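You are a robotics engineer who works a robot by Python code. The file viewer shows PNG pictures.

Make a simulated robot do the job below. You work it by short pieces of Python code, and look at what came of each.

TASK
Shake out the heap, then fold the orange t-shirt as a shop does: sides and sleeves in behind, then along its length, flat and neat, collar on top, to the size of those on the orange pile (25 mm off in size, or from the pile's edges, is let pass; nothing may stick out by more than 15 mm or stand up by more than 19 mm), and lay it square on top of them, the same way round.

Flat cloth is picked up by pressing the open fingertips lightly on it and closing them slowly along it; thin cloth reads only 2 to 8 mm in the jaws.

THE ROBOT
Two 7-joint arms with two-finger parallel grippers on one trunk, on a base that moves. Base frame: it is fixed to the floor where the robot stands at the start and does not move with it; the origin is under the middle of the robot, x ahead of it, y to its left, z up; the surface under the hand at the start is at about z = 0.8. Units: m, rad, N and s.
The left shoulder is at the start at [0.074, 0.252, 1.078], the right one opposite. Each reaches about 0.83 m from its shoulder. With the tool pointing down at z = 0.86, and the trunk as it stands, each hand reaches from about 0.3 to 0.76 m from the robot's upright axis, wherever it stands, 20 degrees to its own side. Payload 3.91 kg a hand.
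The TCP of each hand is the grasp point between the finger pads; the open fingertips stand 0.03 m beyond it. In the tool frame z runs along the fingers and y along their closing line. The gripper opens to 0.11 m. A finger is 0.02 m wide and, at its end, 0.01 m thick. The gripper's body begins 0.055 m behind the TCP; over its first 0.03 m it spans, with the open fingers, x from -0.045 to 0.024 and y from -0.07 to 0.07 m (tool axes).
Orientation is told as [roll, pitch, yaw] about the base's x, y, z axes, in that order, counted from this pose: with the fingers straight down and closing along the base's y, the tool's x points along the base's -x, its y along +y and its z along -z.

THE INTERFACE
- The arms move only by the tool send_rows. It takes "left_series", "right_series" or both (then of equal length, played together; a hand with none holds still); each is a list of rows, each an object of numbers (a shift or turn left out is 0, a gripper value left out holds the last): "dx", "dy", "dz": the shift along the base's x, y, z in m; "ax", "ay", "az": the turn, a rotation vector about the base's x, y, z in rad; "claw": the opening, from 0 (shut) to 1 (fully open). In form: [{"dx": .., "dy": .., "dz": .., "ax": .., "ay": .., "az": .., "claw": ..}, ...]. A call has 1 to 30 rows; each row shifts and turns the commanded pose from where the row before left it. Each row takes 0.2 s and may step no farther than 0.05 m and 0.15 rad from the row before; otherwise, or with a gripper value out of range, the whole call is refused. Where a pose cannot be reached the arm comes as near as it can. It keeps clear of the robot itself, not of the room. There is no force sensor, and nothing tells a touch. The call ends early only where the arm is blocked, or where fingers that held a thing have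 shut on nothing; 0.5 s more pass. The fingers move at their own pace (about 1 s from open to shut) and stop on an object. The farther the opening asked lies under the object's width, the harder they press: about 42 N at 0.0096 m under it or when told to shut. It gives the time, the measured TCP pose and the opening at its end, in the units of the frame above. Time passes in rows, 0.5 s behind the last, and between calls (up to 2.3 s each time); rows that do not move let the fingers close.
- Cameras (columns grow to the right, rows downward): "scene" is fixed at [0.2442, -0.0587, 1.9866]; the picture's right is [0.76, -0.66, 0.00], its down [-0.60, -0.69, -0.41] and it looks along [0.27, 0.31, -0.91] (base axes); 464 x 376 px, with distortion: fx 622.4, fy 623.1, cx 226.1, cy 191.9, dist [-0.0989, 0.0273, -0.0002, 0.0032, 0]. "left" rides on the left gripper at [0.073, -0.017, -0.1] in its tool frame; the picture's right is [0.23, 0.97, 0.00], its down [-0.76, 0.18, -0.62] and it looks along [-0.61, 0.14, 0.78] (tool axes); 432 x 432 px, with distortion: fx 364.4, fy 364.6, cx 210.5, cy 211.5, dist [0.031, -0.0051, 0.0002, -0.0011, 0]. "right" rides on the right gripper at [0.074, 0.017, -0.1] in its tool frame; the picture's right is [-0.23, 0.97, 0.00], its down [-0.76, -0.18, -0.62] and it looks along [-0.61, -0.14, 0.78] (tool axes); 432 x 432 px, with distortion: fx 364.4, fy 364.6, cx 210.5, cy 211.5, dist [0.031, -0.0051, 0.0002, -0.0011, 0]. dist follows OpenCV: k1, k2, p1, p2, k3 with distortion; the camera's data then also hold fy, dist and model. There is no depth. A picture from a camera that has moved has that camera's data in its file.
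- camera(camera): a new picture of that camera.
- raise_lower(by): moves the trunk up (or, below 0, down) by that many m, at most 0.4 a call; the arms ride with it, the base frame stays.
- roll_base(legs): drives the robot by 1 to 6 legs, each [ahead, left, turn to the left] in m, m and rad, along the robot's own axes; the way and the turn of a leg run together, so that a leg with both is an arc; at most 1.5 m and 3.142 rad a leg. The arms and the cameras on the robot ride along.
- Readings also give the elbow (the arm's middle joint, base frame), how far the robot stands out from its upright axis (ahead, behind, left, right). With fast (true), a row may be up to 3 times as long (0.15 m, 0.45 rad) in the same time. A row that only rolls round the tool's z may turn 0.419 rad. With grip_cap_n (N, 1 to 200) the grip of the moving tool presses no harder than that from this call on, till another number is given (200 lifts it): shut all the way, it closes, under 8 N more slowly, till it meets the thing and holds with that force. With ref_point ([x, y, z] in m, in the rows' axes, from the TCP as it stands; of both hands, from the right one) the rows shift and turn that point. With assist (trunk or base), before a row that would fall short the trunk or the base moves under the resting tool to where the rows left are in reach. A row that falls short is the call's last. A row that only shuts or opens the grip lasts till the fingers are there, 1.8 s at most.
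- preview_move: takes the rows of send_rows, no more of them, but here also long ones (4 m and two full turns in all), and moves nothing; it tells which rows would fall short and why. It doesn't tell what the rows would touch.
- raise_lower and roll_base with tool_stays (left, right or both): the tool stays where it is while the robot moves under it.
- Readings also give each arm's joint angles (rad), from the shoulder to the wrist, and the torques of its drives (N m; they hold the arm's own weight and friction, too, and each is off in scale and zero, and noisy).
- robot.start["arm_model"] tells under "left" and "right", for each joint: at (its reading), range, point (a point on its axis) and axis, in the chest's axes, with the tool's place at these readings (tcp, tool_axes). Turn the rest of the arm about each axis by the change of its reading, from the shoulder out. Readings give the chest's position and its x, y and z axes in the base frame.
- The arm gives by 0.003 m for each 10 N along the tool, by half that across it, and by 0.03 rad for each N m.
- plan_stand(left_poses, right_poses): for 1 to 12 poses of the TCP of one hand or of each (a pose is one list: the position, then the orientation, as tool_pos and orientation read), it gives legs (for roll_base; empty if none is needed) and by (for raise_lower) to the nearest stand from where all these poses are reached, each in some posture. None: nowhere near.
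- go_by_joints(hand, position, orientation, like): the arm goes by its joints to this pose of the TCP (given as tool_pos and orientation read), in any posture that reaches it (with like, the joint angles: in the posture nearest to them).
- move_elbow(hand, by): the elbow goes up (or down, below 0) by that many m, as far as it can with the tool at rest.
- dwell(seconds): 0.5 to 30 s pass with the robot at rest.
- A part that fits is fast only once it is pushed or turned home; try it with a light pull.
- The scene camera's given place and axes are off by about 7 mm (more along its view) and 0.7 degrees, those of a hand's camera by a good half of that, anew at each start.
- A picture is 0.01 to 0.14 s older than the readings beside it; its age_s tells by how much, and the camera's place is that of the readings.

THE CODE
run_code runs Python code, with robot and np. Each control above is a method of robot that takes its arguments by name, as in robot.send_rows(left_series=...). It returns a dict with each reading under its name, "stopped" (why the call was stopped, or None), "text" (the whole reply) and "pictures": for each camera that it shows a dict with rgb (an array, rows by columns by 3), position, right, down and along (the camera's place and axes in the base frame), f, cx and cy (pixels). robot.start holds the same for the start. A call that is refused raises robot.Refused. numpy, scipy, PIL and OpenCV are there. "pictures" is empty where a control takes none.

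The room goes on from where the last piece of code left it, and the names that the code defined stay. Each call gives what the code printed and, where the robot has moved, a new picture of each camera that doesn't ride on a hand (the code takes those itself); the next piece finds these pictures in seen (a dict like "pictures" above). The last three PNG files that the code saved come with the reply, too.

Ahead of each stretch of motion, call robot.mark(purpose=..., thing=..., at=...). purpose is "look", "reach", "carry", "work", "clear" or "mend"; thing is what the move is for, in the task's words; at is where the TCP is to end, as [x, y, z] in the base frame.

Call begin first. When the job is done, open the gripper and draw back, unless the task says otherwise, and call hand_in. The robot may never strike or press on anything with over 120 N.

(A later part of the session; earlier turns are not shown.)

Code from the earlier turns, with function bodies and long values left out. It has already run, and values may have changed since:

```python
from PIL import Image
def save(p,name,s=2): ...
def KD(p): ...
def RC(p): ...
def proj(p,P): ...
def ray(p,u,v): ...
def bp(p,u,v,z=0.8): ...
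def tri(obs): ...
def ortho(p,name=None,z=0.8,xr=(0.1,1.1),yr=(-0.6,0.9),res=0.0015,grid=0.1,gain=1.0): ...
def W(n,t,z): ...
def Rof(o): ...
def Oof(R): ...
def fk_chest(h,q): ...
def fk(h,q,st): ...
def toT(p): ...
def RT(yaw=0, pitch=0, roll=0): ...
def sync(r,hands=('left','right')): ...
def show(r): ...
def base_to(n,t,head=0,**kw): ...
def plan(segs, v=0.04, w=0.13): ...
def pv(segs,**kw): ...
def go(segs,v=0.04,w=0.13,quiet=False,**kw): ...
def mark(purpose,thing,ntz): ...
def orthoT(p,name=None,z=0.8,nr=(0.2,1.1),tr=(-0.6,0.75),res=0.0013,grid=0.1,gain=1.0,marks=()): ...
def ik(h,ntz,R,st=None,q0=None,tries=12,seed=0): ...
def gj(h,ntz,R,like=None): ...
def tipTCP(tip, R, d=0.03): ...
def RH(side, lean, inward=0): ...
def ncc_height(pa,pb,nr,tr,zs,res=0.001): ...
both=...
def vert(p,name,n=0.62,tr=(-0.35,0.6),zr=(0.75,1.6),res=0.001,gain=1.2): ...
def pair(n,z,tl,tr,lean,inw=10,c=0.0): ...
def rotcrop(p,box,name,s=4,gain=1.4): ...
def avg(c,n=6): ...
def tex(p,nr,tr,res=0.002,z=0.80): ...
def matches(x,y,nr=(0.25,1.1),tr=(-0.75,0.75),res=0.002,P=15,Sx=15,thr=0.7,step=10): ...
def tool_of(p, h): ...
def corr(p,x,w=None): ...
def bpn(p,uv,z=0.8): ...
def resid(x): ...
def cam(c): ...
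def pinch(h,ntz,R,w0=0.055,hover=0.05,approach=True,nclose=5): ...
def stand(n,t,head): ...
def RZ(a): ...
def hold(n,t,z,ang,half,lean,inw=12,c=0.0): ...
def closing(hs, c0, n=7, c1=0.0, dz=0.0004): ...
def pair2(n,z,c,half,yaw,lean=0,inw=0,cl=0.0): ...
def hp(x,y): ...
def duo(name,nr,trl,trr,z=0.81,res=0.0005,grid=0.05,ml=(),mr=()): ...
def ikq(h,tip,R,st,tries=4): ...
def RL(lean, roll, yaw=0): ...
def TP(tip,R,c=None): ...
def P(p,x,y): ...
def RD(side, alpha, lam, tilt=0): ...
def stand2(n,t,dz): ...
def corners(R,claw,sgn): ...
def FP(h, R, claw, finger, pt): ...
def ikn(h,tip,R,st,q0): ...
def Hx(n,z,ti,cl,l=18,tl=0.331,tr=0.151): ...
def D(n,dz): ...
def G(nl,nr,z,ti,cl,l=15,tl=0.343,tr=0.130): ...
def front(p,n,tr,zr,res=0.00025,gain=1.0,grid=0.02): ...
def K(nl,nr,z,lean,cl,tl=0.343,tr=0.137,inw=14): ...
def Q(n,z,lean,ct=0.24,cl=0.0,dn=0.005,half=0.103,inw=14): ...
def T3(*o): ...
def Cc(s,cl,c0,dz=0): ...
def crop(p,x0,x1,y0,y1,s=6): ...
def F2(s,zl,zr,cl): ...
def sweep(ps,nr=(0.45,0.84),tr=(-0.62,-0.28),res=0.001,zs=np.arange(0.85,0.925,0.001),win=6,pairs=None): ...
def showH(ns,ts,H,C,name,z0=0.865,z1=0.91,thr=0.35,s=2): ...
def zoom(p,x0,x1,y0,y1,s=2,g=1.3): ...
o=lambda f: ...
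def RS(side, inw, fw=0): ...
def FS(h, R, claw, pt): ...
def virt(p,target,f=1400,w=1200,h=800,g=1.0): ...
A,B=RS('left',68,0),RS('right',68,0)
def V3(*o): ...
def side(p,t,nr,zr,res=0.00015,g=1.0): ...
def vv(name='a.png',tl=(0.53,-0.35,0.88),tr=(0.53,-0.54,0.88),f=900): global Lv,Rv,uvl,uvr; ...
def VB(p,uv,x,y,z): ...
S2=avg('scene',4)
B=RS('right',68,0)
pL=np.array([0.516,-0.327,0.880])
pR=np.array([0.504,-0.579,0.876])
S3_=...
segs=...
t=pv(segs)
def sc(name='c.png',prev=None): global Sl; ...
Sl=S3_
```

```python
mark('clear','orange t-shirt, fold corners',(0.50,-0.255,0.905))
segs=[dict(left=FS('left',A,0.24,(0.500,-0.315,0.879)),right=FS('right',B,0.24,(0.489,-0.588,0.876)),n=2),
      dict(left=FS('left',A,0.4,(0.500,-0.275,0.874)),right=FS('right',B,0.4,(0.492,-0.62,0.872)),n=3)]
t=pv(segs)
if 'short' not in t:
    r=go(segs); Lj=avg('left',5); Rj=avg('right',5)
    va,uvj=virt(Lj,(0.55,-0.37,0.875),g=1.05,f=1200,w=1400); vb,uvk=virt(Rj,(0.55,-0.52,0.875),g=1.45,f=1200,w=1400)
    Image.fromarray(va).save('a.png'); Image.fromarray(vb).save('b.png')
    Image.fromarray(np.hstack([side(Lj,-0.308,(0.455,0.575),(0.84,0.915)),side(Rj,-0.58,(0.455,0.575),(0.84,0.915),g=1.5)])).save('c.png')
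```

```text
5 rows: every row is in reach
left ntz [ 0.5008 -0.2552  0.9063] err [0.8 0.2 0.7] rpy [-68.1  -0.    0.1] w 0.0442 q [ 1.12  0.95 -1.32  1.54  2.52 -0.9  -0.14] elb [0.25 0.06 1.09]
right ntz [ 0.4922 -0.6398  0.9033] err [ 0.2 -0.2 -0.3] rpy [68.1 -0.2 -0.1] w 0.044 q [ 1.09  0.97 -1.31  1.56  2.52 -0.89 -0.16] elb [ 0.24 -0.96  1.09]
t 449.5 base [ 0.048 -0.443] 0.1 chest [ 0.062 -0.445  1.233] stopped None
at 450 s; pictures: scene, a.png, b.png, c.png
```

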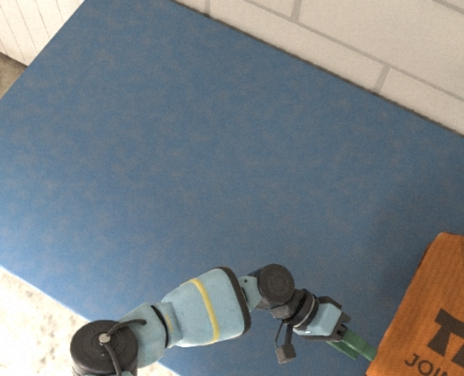

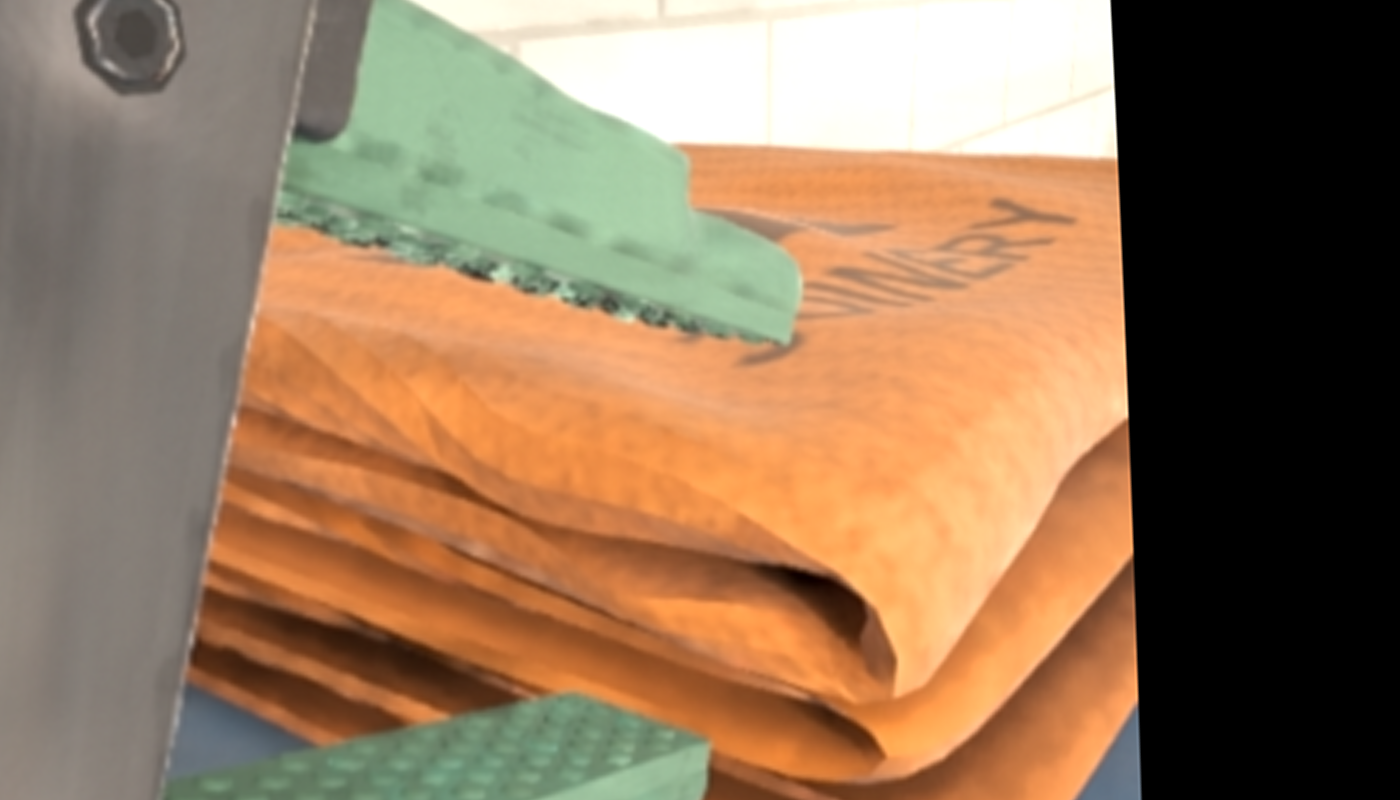

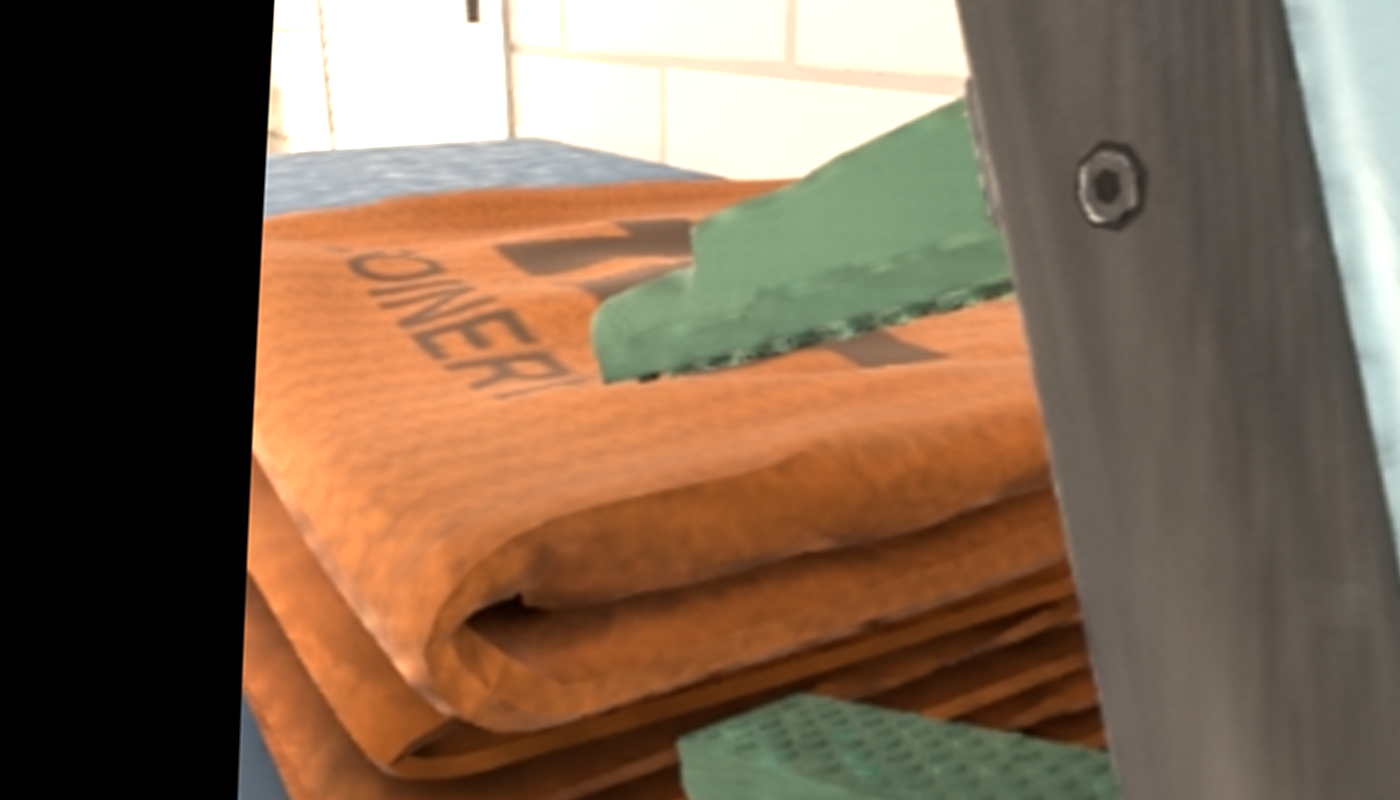

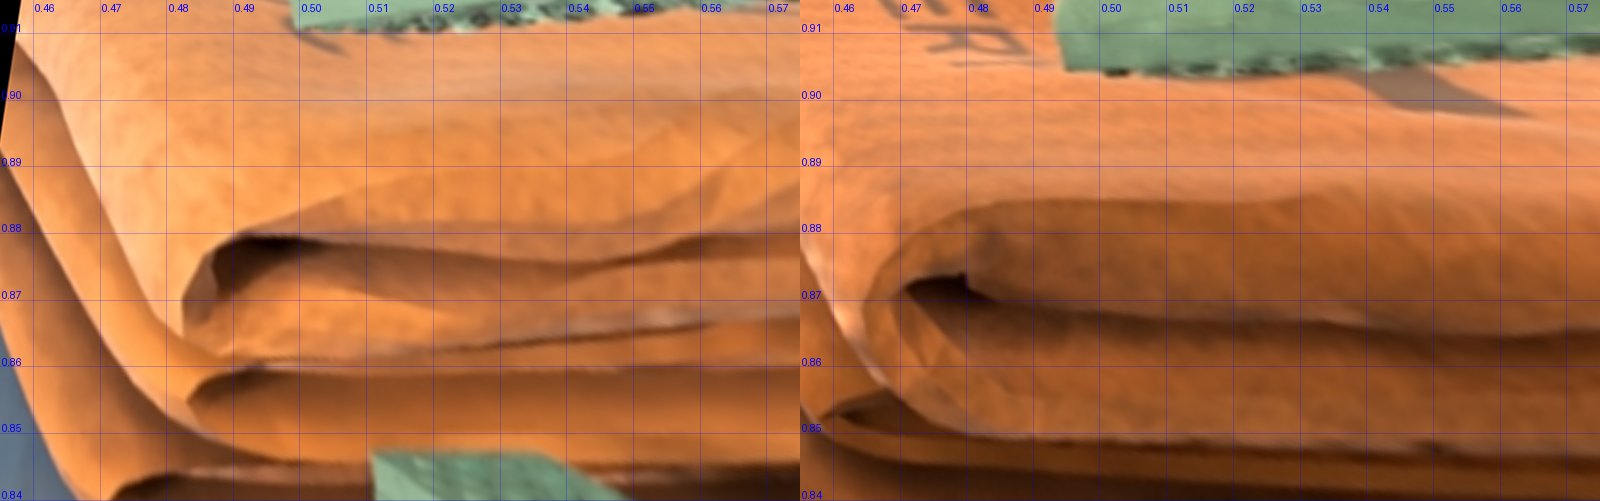

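```python
mark('clear','orange t-shirt',(0.56,-0.25,1.09))
segs=[dict(**Q(0.56,1.07,0,ct=-0.447,cl=1.0,half=0.19,inw=0))]
t=pv(segs)
if 'short' not in t:
    r=go(segs); both('h.png'); Lk,Rk=avg('left',5),avg('right',5); L,R=Lk,Rk
    duo('d.png',(0.43,0.75),(-0.63,-0.26),(-0.63,-0.26),z=0.88,res=0.00045)
```

```text
15 rows: every row is in reach
left ntz [ 0.5641 -0.2574  1.1019] err [ 1.6 -0.4 -0.6] rpy [ -0.2   0.1 -90. ] w 0.1096 q [ 1.92  0.62 -1.52  1.58  1.65 -1.68 -0.61] elb [ 0.37 -0.02  1.26]
right ntz [ 0.5577 -0.6365  1.0972] err [ 0.2  0.5 -0.3] rpy [ 0.2 -0.1 90.2] w 0.1098 q [ 1.9   0.65 -1.51  1.62  1.64 -1.68 -0.59] elb [ 0.36 -0.87  1.25]
t 453.0 base [ 0.048 -0.443] 0.1 chest [ 0.061 -0.445  1.234] stopped None
at 453 s; pictures: scene, h.png, d.png
```

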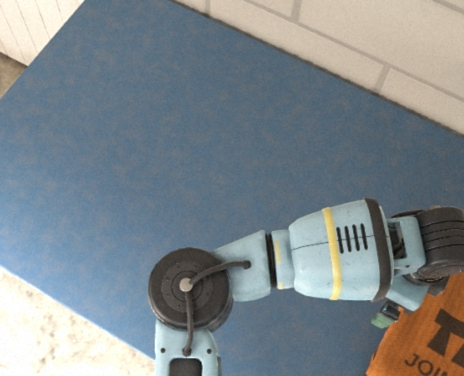

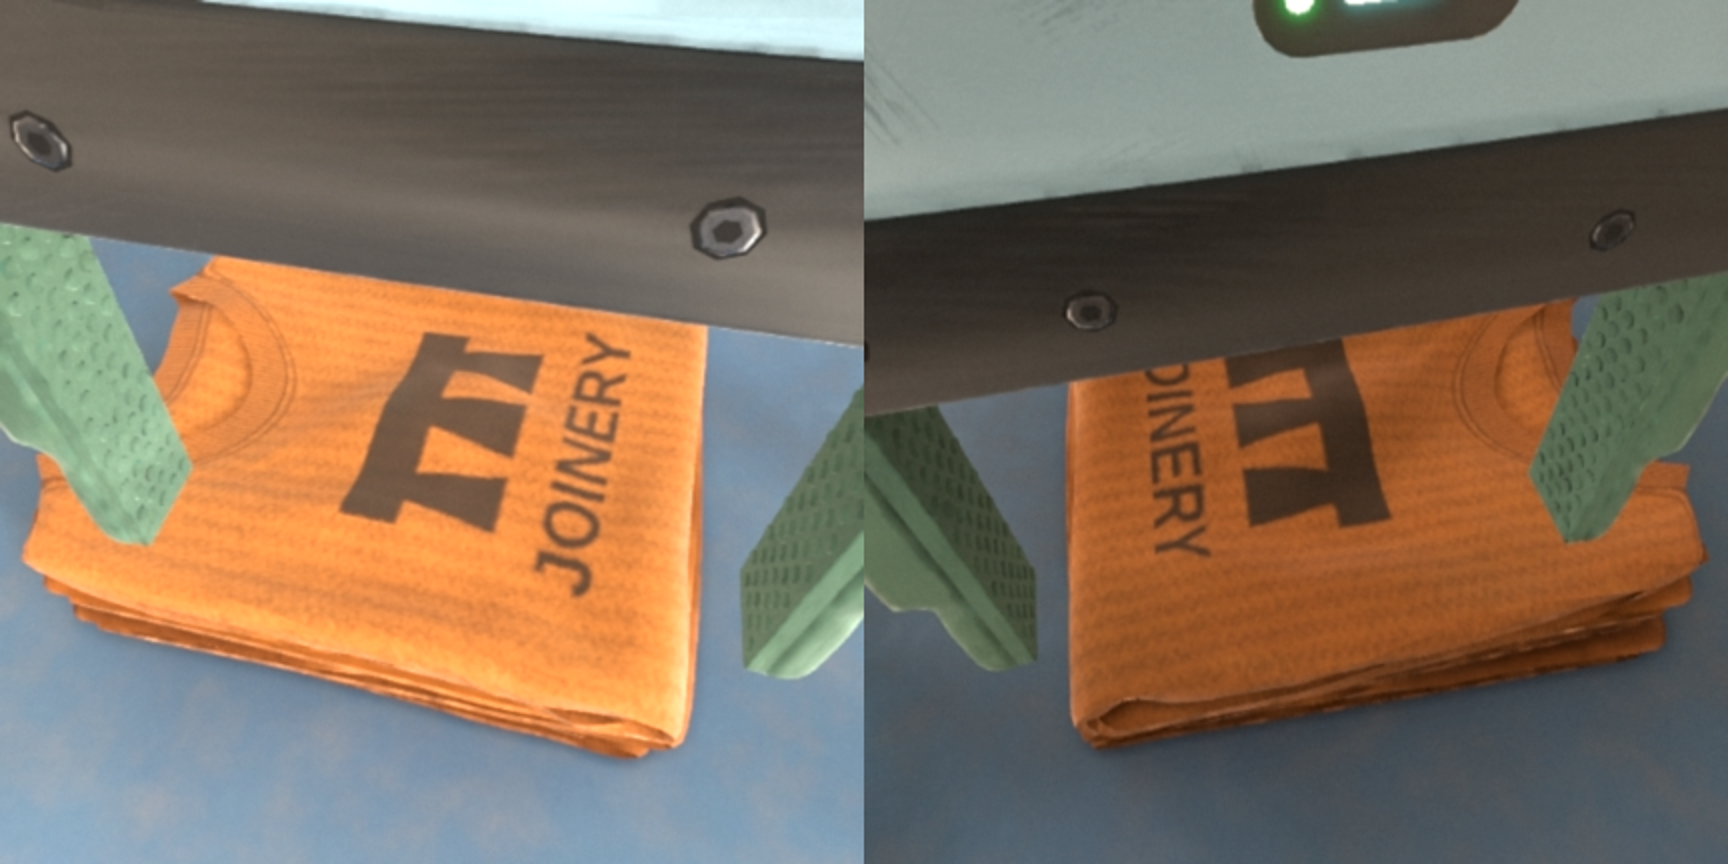

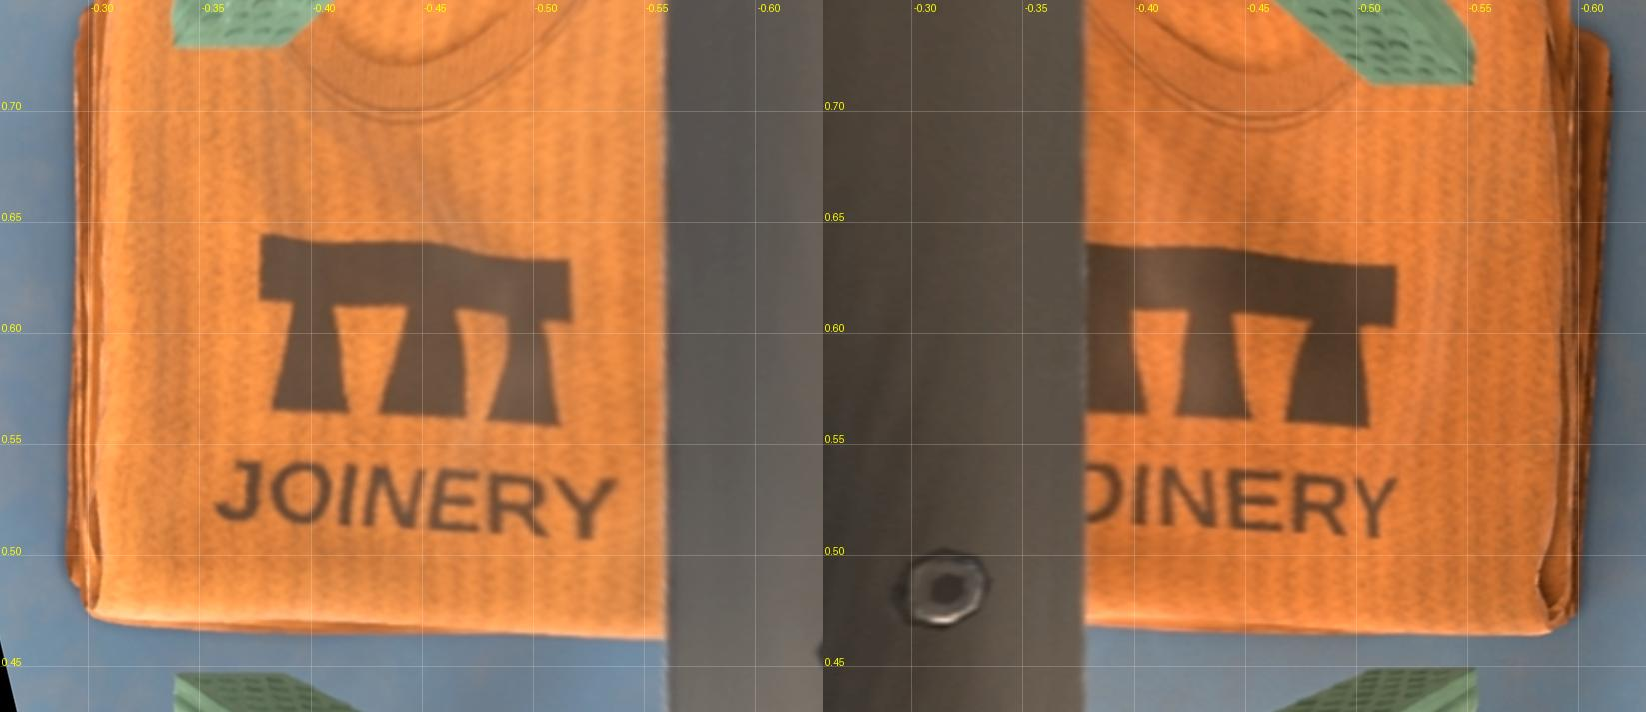

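```python
duo('d.png',(0.68,0.86),(-0.63,-0.26),(-0.63,-0.26),z=0.878,res=0.00045)
def D3(xl,yl,xr,yr,n1=0.75,z=0.88,res=0.00045,w=823):
    a=proj(Lk,W(n1-yl*res,-0.26-xl*res,z)); b=proj(Rk,W(n1-yr*res,-0.26-(xr-w)*res,z))
    X,e=tri([(Lk,a[0],a[1]),(Rk,b[0],b[1])]); return toT(X).round(4),np.round(np.abs(np.array(e)).max(),1)
for nm,q in (('logo TR',(570,260,1397,265)),('logo BR',(572,322,1397,328)),('Rleg tr',(543,321,1359,326)),('Rleg tl',(507,316,1310,320)),('Cleg tr',(456,310,1233,313)),('Cleg tl',(407,306,1189,311)),('Lleg tr',(333,307,1132,311)),
             ('Rleg br',(560,426,1369,428)),('Rleg bl',(487,420,1286,421)),('Cleg br',(467,418,1252,419)),('Cleg bl',(378,414,1175,415)),('Lleg br',(350,413,1147,415)),
             ('I top',(352,464,1138,467)),('I foot',(344,524,1135,524)),('N tr',(425,467,1210,469)),('E br',(472,532,1274,531)),('Y foot',(585,538,1377,537)),('Y tr',(612,480,1394,479)),('collar',(402,122,1257,131))):
    print(nm,D3(*q))
print('R neck',T3((Lk,170,292),(Rk,823,466)))
```

```text
logo TR (array([ 0.6322, -0.5174,  0.8788]), np.float64(1.0))
logo BR (array([ 0.6039, -0.5178,  0.8793]), np.float64(1.2))
Rleg tr (array([ 0.6041, -0.5023,  0.8818]), np.float64(1.0))
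Rleg tl (array([ 0.6058, -0.4829,  0.8853]), np.float64(0.8))
Cleg tr (array([ 0.6073, -0.4544,  0.892 ]), np.float64(0.6))
Cleg tl (array([ 0.6089, -0.4342,  0.8908]), np.float64(1.0))
Lleg tr (array([ 0.6096, -0.4052,  0.8864]), np.float64(0.9))
Rleg br (array([ 0.5577, -0.5081,  0.8837]), np.float64(0.5))
Rleg bl (array([ 0.5604, -0.4732,  0.8864]), np.float64(0.3))
Cleg br (array([ 0.5611, -0.4611,  0.89  ]), np.float64(0.3))
Cleg bl (array([ 0.563 , -0.4247,  0.8869]), np.float64(0.3))
Lleg br (array([ 0.5633, -0.4124,  0.8869]), np.float64(0.5))
I top (array([ 0.5406, -0.4112,  0.8898]), np.float64(0.8))
I foot (array([ 0.515 , -0.4087,  0.8885]), np.float64(0.1))
N tr (array([ 0.5395, -0.4429,  0.89  ]), np.float64(0.5))
E br (array([ 0.5114, -0.4673,  0.8856]), np.float64(0.1))
Y foot (array([ 0.509 , -0.5145,  0.8882]), np.float64(0.1))
Y tr (array([ 0.5345, -0.5235,  0.8907]), np.float64(0.1))
collar (array([ 0.6973, -0.4475,  0.871 ]), np.float64(1.5))
R neck (array([ 0.8048, -0.519 ,  0.8754]), np.float64(1.9))
at 453 s; pictures: d.png
```

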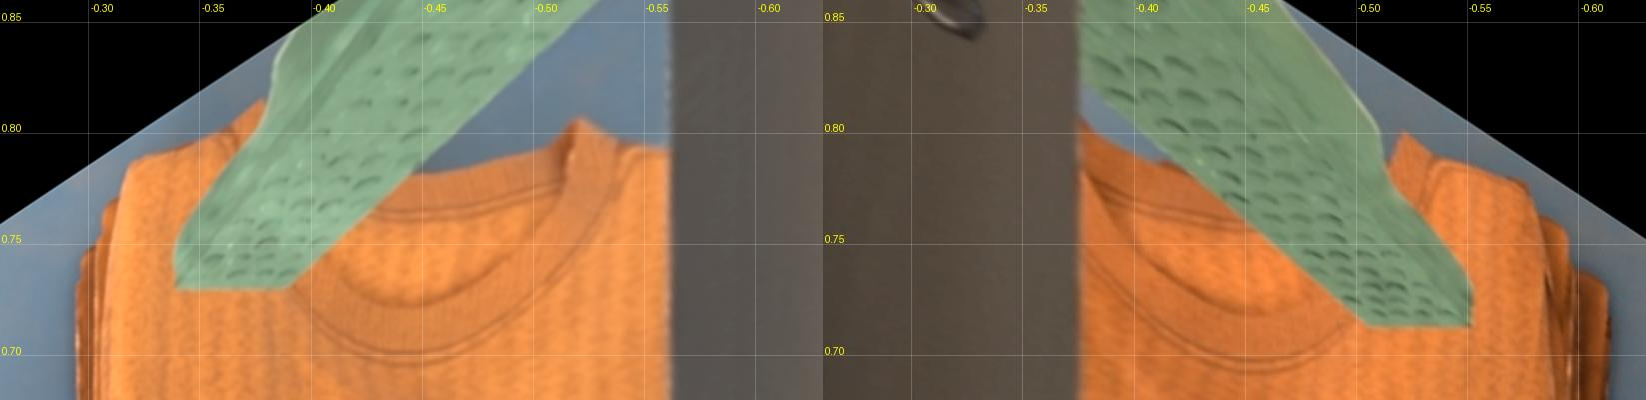

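```python
def sil(p,im,uv,xs,ts):
    a=im.astype(float); m=(a[...,0]>a[...,1]*1.25)&(a[...,0]>a[...,2]*1.7)&(a[...,0]>110)
    for x in xs:
        ys=np.where(m[:,x])[0]
        if len(ys)==0: continue
        y=ys[0]; d=toT(ray(p,float(uv[y,x,0]),float(uv[y,x,1]))); o_=toT(p['position'])
        print(x,y,[tuple((o_+d*(t-o_[1])/d[1])[[0,2]].round(3).tolist()) for t in ts])
print('from right'); sil(Rj,vb,uvk,range(280,790,50),(-0.32,-0.345))
print('from left'); sil(Lj,va,uvj,range(700,1110,50),(-0.57,-0.545))
for lean,n in((-25,0.72),(-20,0.74),(-10,0.76)):
    pv([dict(**Q(n,1.04,lean,ct=-0.447,cl=1.0,half=0.19,inw=0))])
```

```text
from right
280 217 [(0.512, 0.89), (0.506, 0.894)]
330 211 [(0.529, 0.89), (0.522, 0.894)]
380 202 [(0.546, 0.892), (0.538, 0.896)]
430 196 [(0.564, 0.892), (0.555, 0.896)]
480 191 [(0.583, 0.892), (0.573, 0.897)]
530 190 [(0.603, 0.891), (0.591, 0.895)]
580 188 [(0.624, 0.89), (0.611, 0.894)]
630 184 [(0.645, 0.89), (0.631, 0.894)]
680 182 [(0.668, 0.889), (0.653, 0.893)]
730 180 [(0.692, 0.888), (0.675, 0.892)]
780 180 [(0.718, 0.886), (0.699, 0.891)]
from left
700 147 [(0.671, 0.893), (0.656, 0.897)]
750 148 [(0.65, 0.894), (0.636, 0.898)]
800 150 [(0.629, 0.895), (0.617, 0.899)]
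850 154 [(0.61, 0.895), (0.598, 0.899)]
900 154 [(0.591, 0.896), (0.581, 0.9)]
950 156 [(0.573, 0.897), (0.564, 0.901)]
1000 157 [(0.556, 0.898), (0.548, 0.902)]
1050 158 [(0.539, 0.899), (0.533, 0.902)]
1100 160 [(0.524, 0.899), (0.518, 0.903)]
5 rows: left hand would fall short: row 4, 5 (row 4: the arm is stretched; short by 0.034 m and 0.087 rad; no clear posture reaches the last pose from here; it does with the base 0.2 m ahead and 0.0 to the left; with assist the robot looks for a place from which the rows are in reach)
right hand would fall short: row 4, 5 (row 4: the arm is stretched; short by 0.03 m and 0.07 rad; no clear posture reaches the last pose from here; it does with the base 0.2 m ahead and 0.0 to the left; with assist the robot looks for a place from which the rows are in reach)
5 rows: left hand would fall short: row 4, 5 (row 4: the arm is stretched; short by 0.038 m and 0.07 rad; no clear posture reaches the last pose from here; it does with the base 0.2 m ahead and 0.0 to the left; with assist the robot looks for a place from which the rows are in reach)
right hand would fall short: row 4, 5 (row 4: the arm is stretched; short by 0.033 m and 0.052 rad; no clear posture reaches the last pose from here; it does with the base 0.2 m ahead and 0.0 to the left; with assist the robot looks for a place from which the rows are in reach)
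6 rows: left hand would fall short: row 4, 5, 6 (row 4: the arm is stretched; short by 0.005 m and 0.0 rad; no clear posture reaches the last pose from here; it does with the base 0.2 m ahead and 0.0 to the left; with assist the robot looks for a place from which the rows are in reach)
right hand would fall short: row 5, 6 (row 5: the arm is stretched; short by 0.032 m and 0.017 rad; no clear posture reaches the last pose from here; it does with the base 0.2 m ahead and 0.0 to the left; with assist the robot looks for a place from which the rows are in reach)
at 453 s; pictures: scene
```

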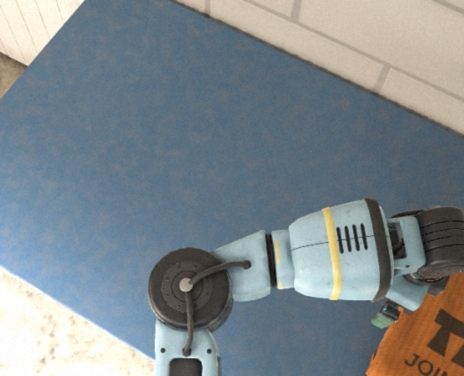

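```python
def atT(p,uv,x,y,t):
    d=toT(ray(p,float(uv[y,x,0]),float(uv[y,x,1]))); o_=toT(p['position']); return (o_+d*(t-o_[1])/d[1]).round(4)
print('Y tr',atT(Lj,uvj,1003,201,-0.5235),'vs .5345 .8907'); print('Y foot',atT(Lj,uvj,1073,218,-0.5145),'vs .509 .8882'); print('Rleg br',atT(Lj,uvj,892,226,-0.5081),'vs .5577 .8837')
print('R: logo TR',atT(Rj,uvk,945,357,-0.5174),'vs .6322 .8788'); print('R: Lleg br',atT(Rj,uvk,533,276,-0.4124),'vs .5633 .8869')
print('R edge top', V3((Rj,uvk,520,600),(Rk,np.dstack(np.meshgrid(np.arange(864),np.arange(864)))*-0.5+431.25,252,705)))
Image.fromarray(np.hstack([zoom(Rk,180,560,560,780,2,1.7),zoom(Lk,380,760,580,800,2,1.1)])).save('a.png')
```

```text
Y tr [ 0.5393 -0.5235  0.8921] vs .5345 .8907
Y foot [ 0.5164 -0.5145  0.8909] vs .509 .8882
Rleg br [ 0.5673 -0.5081  0.8844] vs .5577 .8837
R: logo TR [ 0.6255 -0.5174  0.8722] vs .6322 .8788
R: Lleg br [ 0.5605 -0.4124  0.8812] vs .5633 .8869
R edge top (array([ 0.4814, -0.5783,  0.8713]), np.float64(2.2))
at 453 s; pictures: a.png
```

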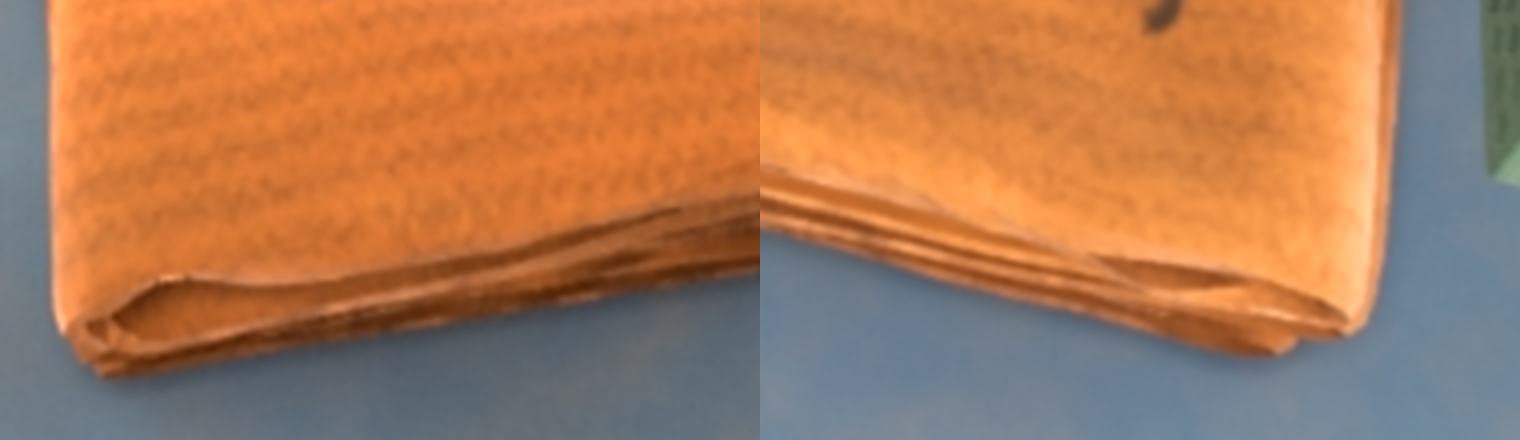

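```python
for n,z,lean in((0.75,1.09,-5),(0.74,1.09,-8),(0.73,1.09,-8),(0.72,1.09,-8)):
    segs=[dict(left=TP((n,-0.315,z),RH('left',lean,0),1.0))]
    t=pv(segs)
    if 'short' not in t: break
if 'short' not in t:
    mark('look','orange t-shirt, collar end',segs[0]['left'][0])
    r=go(segs); Lm=avg('left',6); print(toT(Lm['position']))
    orthoT(Lm,'d.png',z=0.878,nr=(0.66,0.86),tr=(-0.63,-0.26),res=0.00028,gain=1.15,grid=0.02)
```

```text
5 rows: left hand would fall short: row 4, 5 (row 4: the arm is stretched; short by 0.019 m and 0.017 rad; no clear posture reaches the last pose from here; it does with the base 0.2 m ahead and 0.0 to the left; with assist the robot looks for a place from which the rows are in reach)
5 rows: left hand would fall short: row 4, 5 (row 4: the arm is stretched; short by 0.018 m and 0.017 rad; no clear posture reaches the last pose from here; it does with the base 0.2 m ahead and 0.0 to the left; with assist the robot looks for a place from which the rows are in reach)
5 rows: left hand would fall short: row 4, 5 (row 4: the arm is stretched; short by 0.011 m and 0.017 rad; no clear posture reaches the last pose from here; it does with the base 0.1 m ahead and 0.0 to the left and the trunk moved by -0.15; with assist the robot looks for a place from which the rows are in reach)
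5 rows: left hand would fall short: row 4, 5 (row 4: the arm is stretched; short by 0.006 m and 0.0 rad; no clear posture reaches the last pose from here; it does with the base 0.1 m ahead and 0.0 to the left; it does with the tool turned by [0.175, -0.489, 0.0] rad about the base axes; with assist the robot looks for a place from which the rows are in reach)
at 453 s; pictures: scene
```

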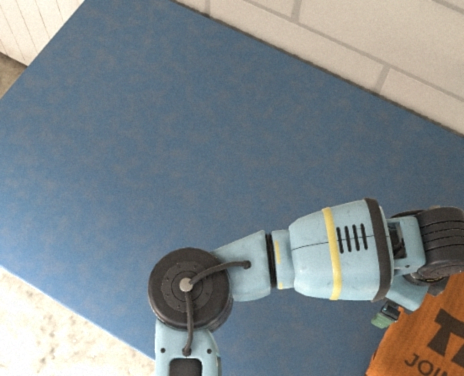

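```python
mark('look','orange t-shirt, collar end',(0.775,-0.257,1.10))
r=base_to(0.26,-0.445,0)
both('h.png'); Lm,Rm_=avg('left',6),avg('right',6); L,R=Lm,Rm_
duo('d.png',(0.66,0.86),(-0.63,-0.26),(-0.63,-0.26),z=0.878,res=0.00042,grid=0.02)
```

```text
left ntz [ 0.7781 -0.2641  1.1016] err [0. 0. 0.] rpy [ -0.3   0.  -90.4] w 0.1096 q [ 1.92  0.62 -1.52  1.58  1.65 -1.68 -0.6 ] elb [ 0.58 -0.03  1.26]
right ntz [ 0.7687 -0.6431  1.0966] err [0. 0. 0.] rpy [ 0.2 -0.2 89.6] w 0.1098 q [ 1.9   0.65 -1.51  1.62  1.64 -1.68 -0.59] elb [ 0.57 -0.88  1.25]
t 455.0 base [ 0.262 -0.453] -0.4 chest [ 0.274 -0.448  1.234] stopped None
at 455 s; pictures: scene, h.png, d.png
```

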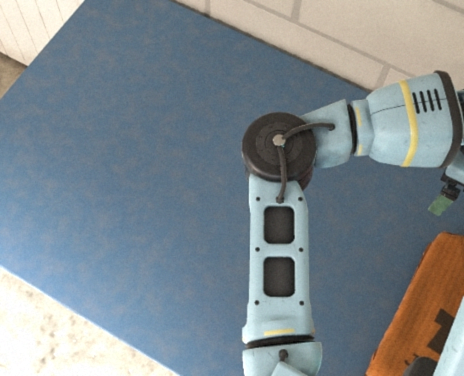

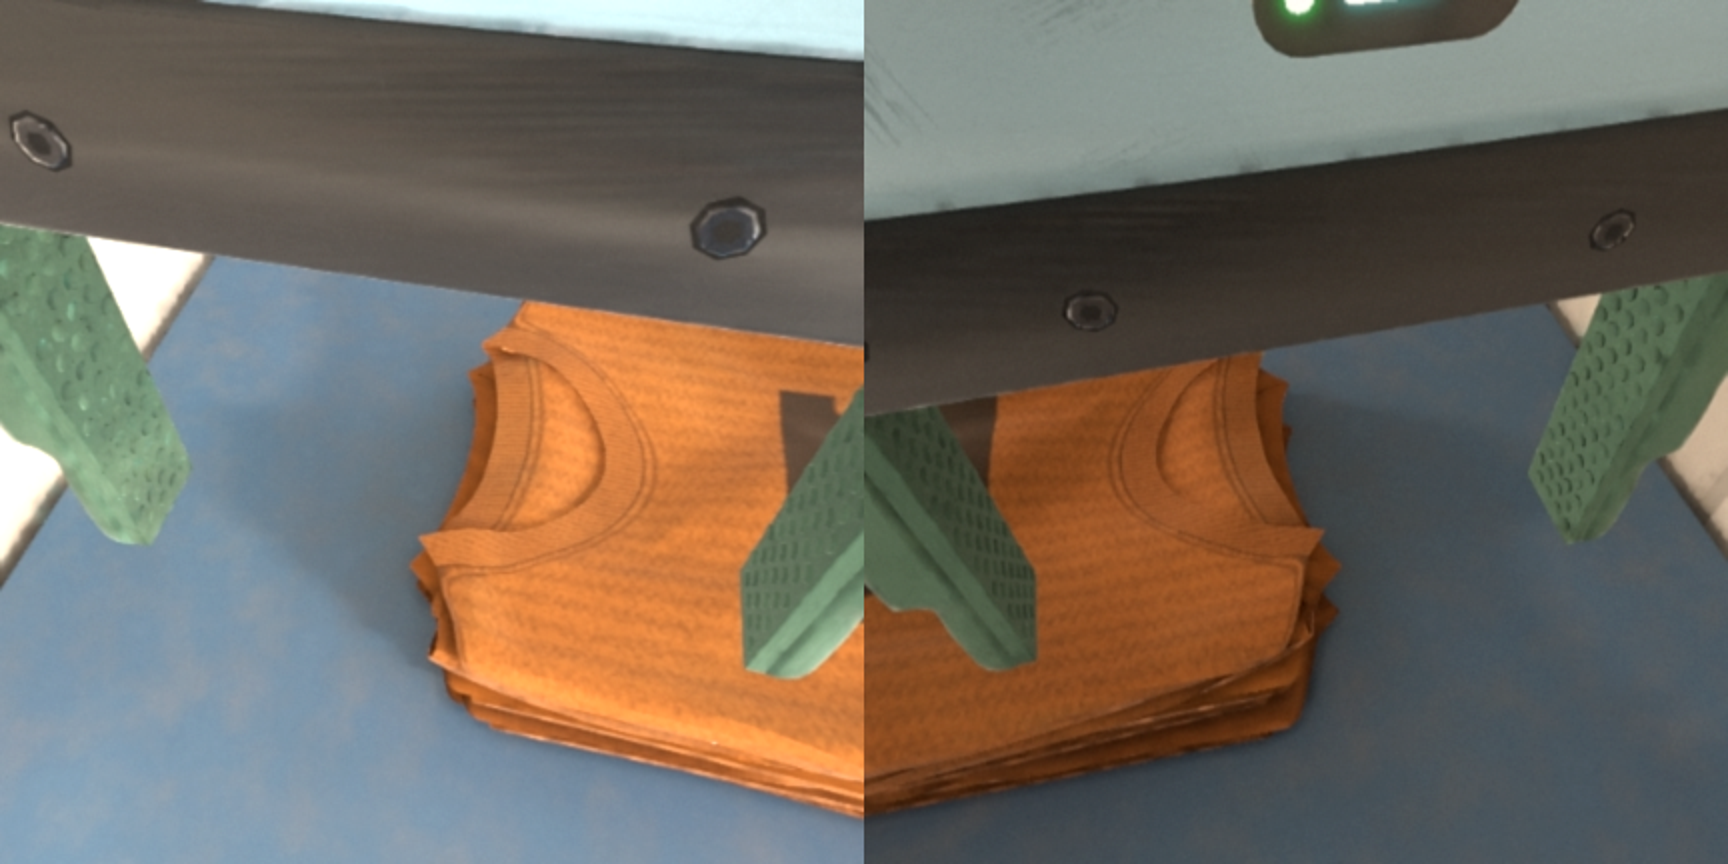

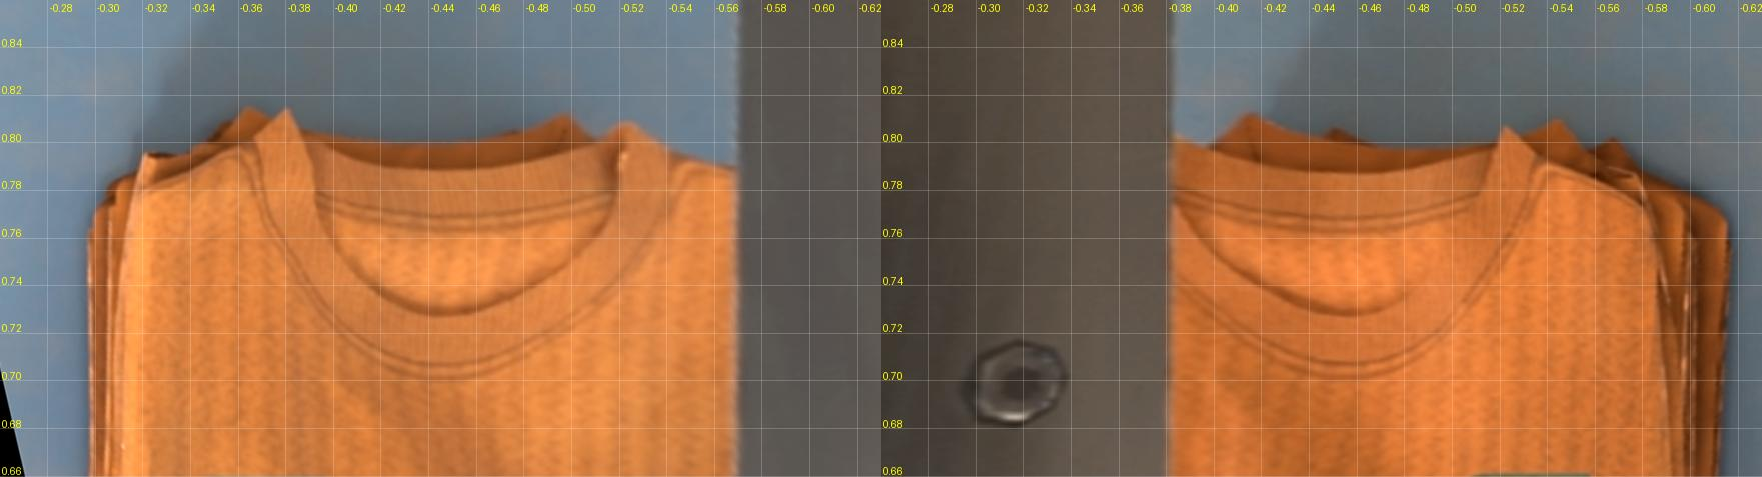

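```python
orthoT(Lm,'_a.jpg',z=0.876,nr=(0.73,0.83),tr=(-0.41,-0.29),res=0.00015,grid=0.01,gain=1.2)
orthoT(Rm_,'_b.jpg',z=0.872,nr=(0.73,0.83),tr=(-0.62,-0.50),res=0.00015,grid=0.01,gain=1.7)
Image.fromarray(np.hstack([o('_a.jpg'),o('_b.jpg')])).save('a.png')
print('hem L',T3((Lm,429,657),(Lk,22,556)),' R neck',T3((Lm,481,346),(Rm_,460,529)),'pile R neck',T3((Lm,469,377),(Rm_,478,567)),'lower pile',T3((Lm,469,377),(Rm_,475,611)))
print('collar front',T3((Lm,605,455),(Rm_,293,465)),'L neck',T3((Lm,418,535),(Lk,38,450)))
print(toT(Lm['position']),toT(Rm_['position']))
```

```text
hem L (array([ 0.7967, -0.3254,  0.8661]), np.float64(0.3))  R neck (array([ 0.8082, -0.5213,  0.8774]), np.float64(0.7)) pile R neck (array([ 0.8167, -0.5266,  0.8428]), np.float64(0.2)) lower pile (array([ 0.8152, -0.543 ,  0.8247]), np.float64(3.5))
collar front (array([ 0.7273, -0.4552,  0.8741]), np.float64(0.0)) L neck (array([ 0.8146, -0.3795,  0.8804]), np.float64(0.2))
[ 0.7621376  -0.1970955   1.19243398] [ 0.75023381 -0.71928777  1.20125497]
at 455 s; pictures: a.png
```

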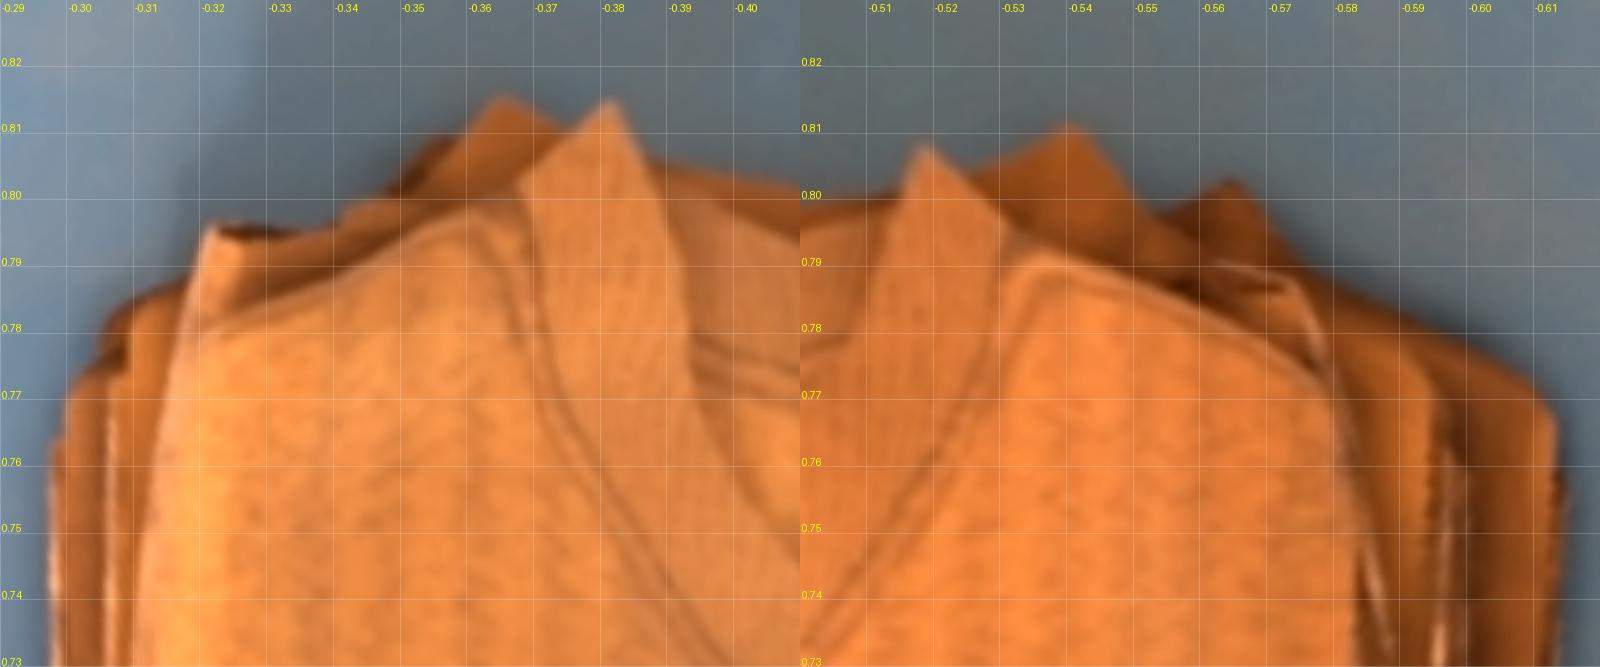

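```python
Rs=RH('left',0,68)
cam_off=toT(Rs@np.array([0.073,-0.017,-0.1])); print(cam_off)
tcp=np.array([0.635,0.0,0.897])-cam_off; print(tcp)
segs=[dict(left=(tuple(tcp),Rs,1.0))]
t=pv(segs)
if 'short' not in t:
    mark('look','orange t-shirt, height on the pile',tcp)
    r=go(segs); Ln=avg('left',8); print(toT(Ln['position']))
    Image.fromarray(side(Ln,-0.315,(0.44,0.84),(0.79,0.93),res=0.00024)).save('a.png')
```

```text
[-0.017       0.12006467 -0.03022376]
[ 0.652      -0.12006467  0.92722376]
10 rows: every row is in reach
left ntz [ 0.6509 -0.1197  0.928 ] err [-1.1  0.3  0.8] rpy [ -0.1 -68.  -89.5] w 0.1096 q [ 1.04  1.29 -1.3   1.58  2.7  -1.11 -1.94] elb [0.39 0.11 1.15]
right ntz [ 0.7682 -0.6429  1.097 ] err [-0.5  0.2  0.4] rpy [ 0.2 -0.2 89.6] w 0.1098 q [ 1.9   0.65 -1.51  1.62  1.64 -1.68 -0.59] elb [ 0.57 -0.88  1.25]
t 457.5 base [ 0.262 -0.453] -0.4 chest [ 0.273 -0.448  1.234] stopped None
[ 0.6331897  -0.01114302  0.90065478]
at 457 s; pictures: scene, a.png
```

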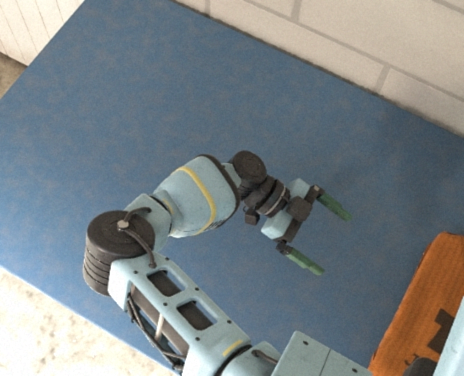

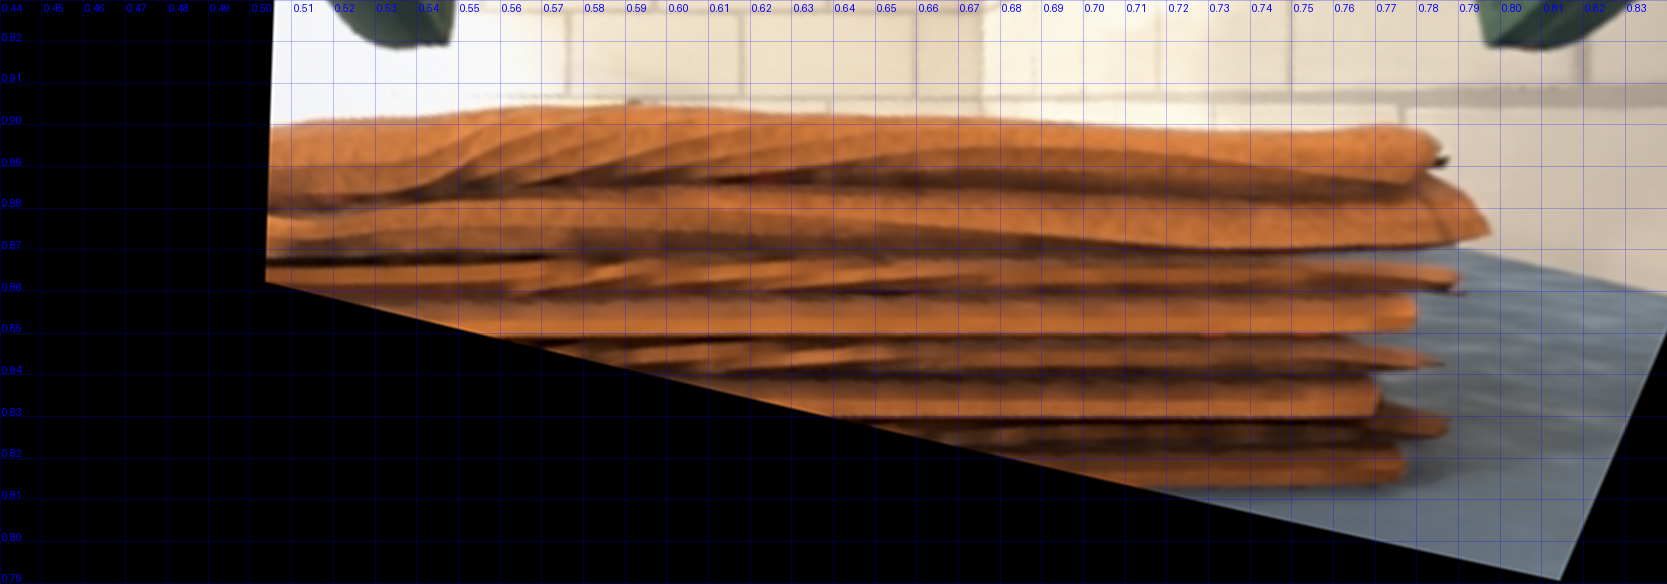

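```python
def LC(R,claw,pt):
    # middle between the fingers at the lowest tip corners
    m=toT(R@np.array([0.01,0,0.03])); return (tuple(np.array(pt)-m),R,claw)
print(toT(Rs[:,0]),toT(Rs[:,2]))
mark('work','orange t-shirt, left edge',LC(Rs,0.28,(0.588,-0.33,0.874))[0])
segs=[dict(left=LC(Rs,0.28,(0.588,-0.343,0.915))),
      dict(left=LC(Rs,0.28,(0.588,-0.340,0.874)),n=3),
      dict(left=LC(Rs,0.28,(0.588,-0.331,0.874)),n=3)]
t=pv(segs)
if 'short' not in t:
    r=go(segs); Lo=avg('left',5); print(toT(Lo['position']))
    a,_=virt(Lo,(0.59,-0.32,0.885),f=1000,w=1200,h=600); Image.fromarray(a).save('a.png')
```

```text
[-1.00164577e-16  3.74606593e-01 -9.27183855e-01] [ 8.28144182e-17 -9.27183855e-01 -3.74606593e-01]
12 rows: every row is in reach
left ntz [ 0.5874 -0.3074  0.8947] err [-0.6 -0.5  0.2] rpy [ -0.2 -68.4 -89.7] w 0.0304 q [ 0.96  1.1  -1.42  1.99  2.44 -0.54 -1.71] elb [0.41 0.09 1.1 ]
right ntz [ 0.7682 -0.643   1.0967] err [-0.5  0.1  0.1] rpy [ 0.2 -0.2 89.6] w 0.1098 q [ 1.9   0.65 -1.51  1.62  1.64 -1.67 -0.59] elb [ 0.57 -0.88  1.25]
t 460.1 base [ 0.262 -0.453] -0.4 chest [ 0.273 -0.448  1.234] stopped None
[ 0.57005079 -0.1987721   0.86643194]
at 460 s; pictures: scene, a.png
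```

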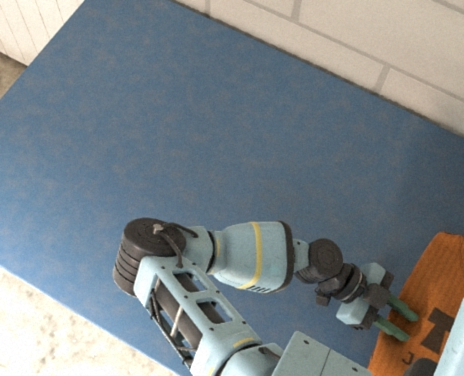

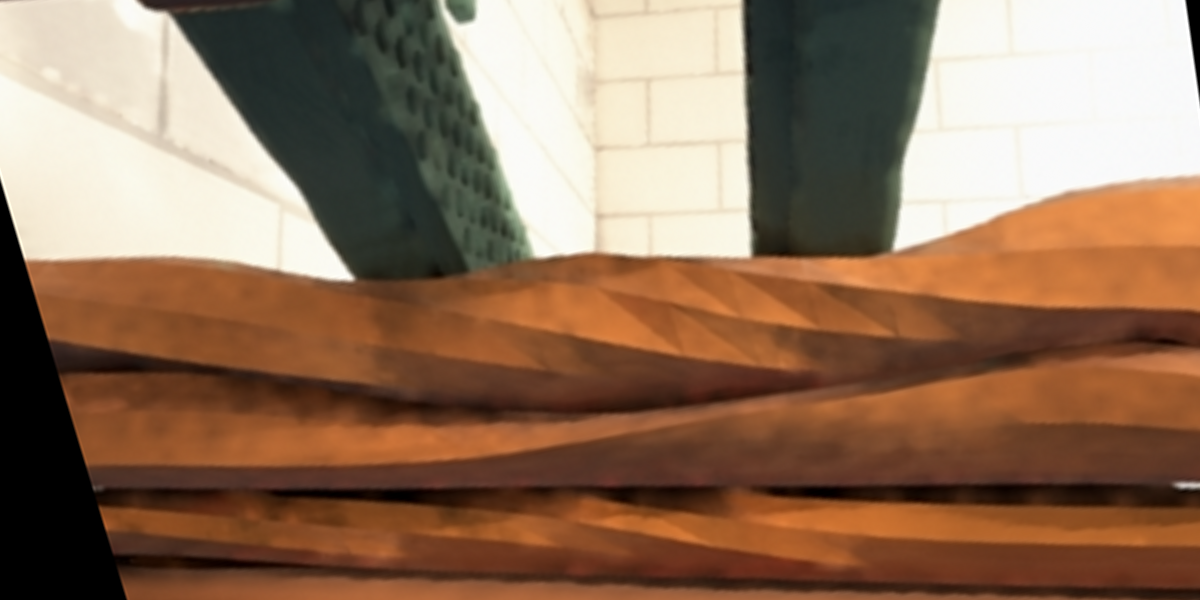

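```python
mark('clear','orange t-shirt',tcp+[-0.02,0,0])
segs=[dict(left=LC(Rs,0.28,(0.588,-0.326,0.905)),n=2),dict(left=(tuple(tcp+[-0.02,0,0]),RH('left',0,63),1.0))]
t=pv(segs)
if 'short' not in t:
    r=go(segs); Lp=avg('left',8); print(toT(Lp['position']))
    Image.fromarray(np.vstack([side(p,-0.315,(0.44,0.84),(0.80,0.93),res=0.00024) for p in(Ln,Lp)])).save('a.png')
```

```text
7 rows: every row is in reach
left ntz [ 0.631  -0.1205  0.9282] err [-1.  -0.4  1. ] rpy [  0.4 -63.2 -90.1] w 0.11 q [ 1.05  1.36 -1.33  1.7   2.62 -1.03 -1.9 ] elb [0.37 0.12 1.17]
right ntz [ 0.7683 -0.6431  1.0966] err [-0.4 -0.1  0. ] rpy [ 0.2 -0.2 89.6] w 0.1098 q [ 1.9   0.65 -1.51  1.62  1.64 -1.68 -0.59] elb [ 0.57 -0.88  1.25]
t 462.3 base [ 0.262 -0.453] -0.4 chest [ 0.274 -0.448  1.234] stopped None
[ 0.61358891 -0.0098433   0.90995344]
at 462 s; pictures: scene, a.png
```

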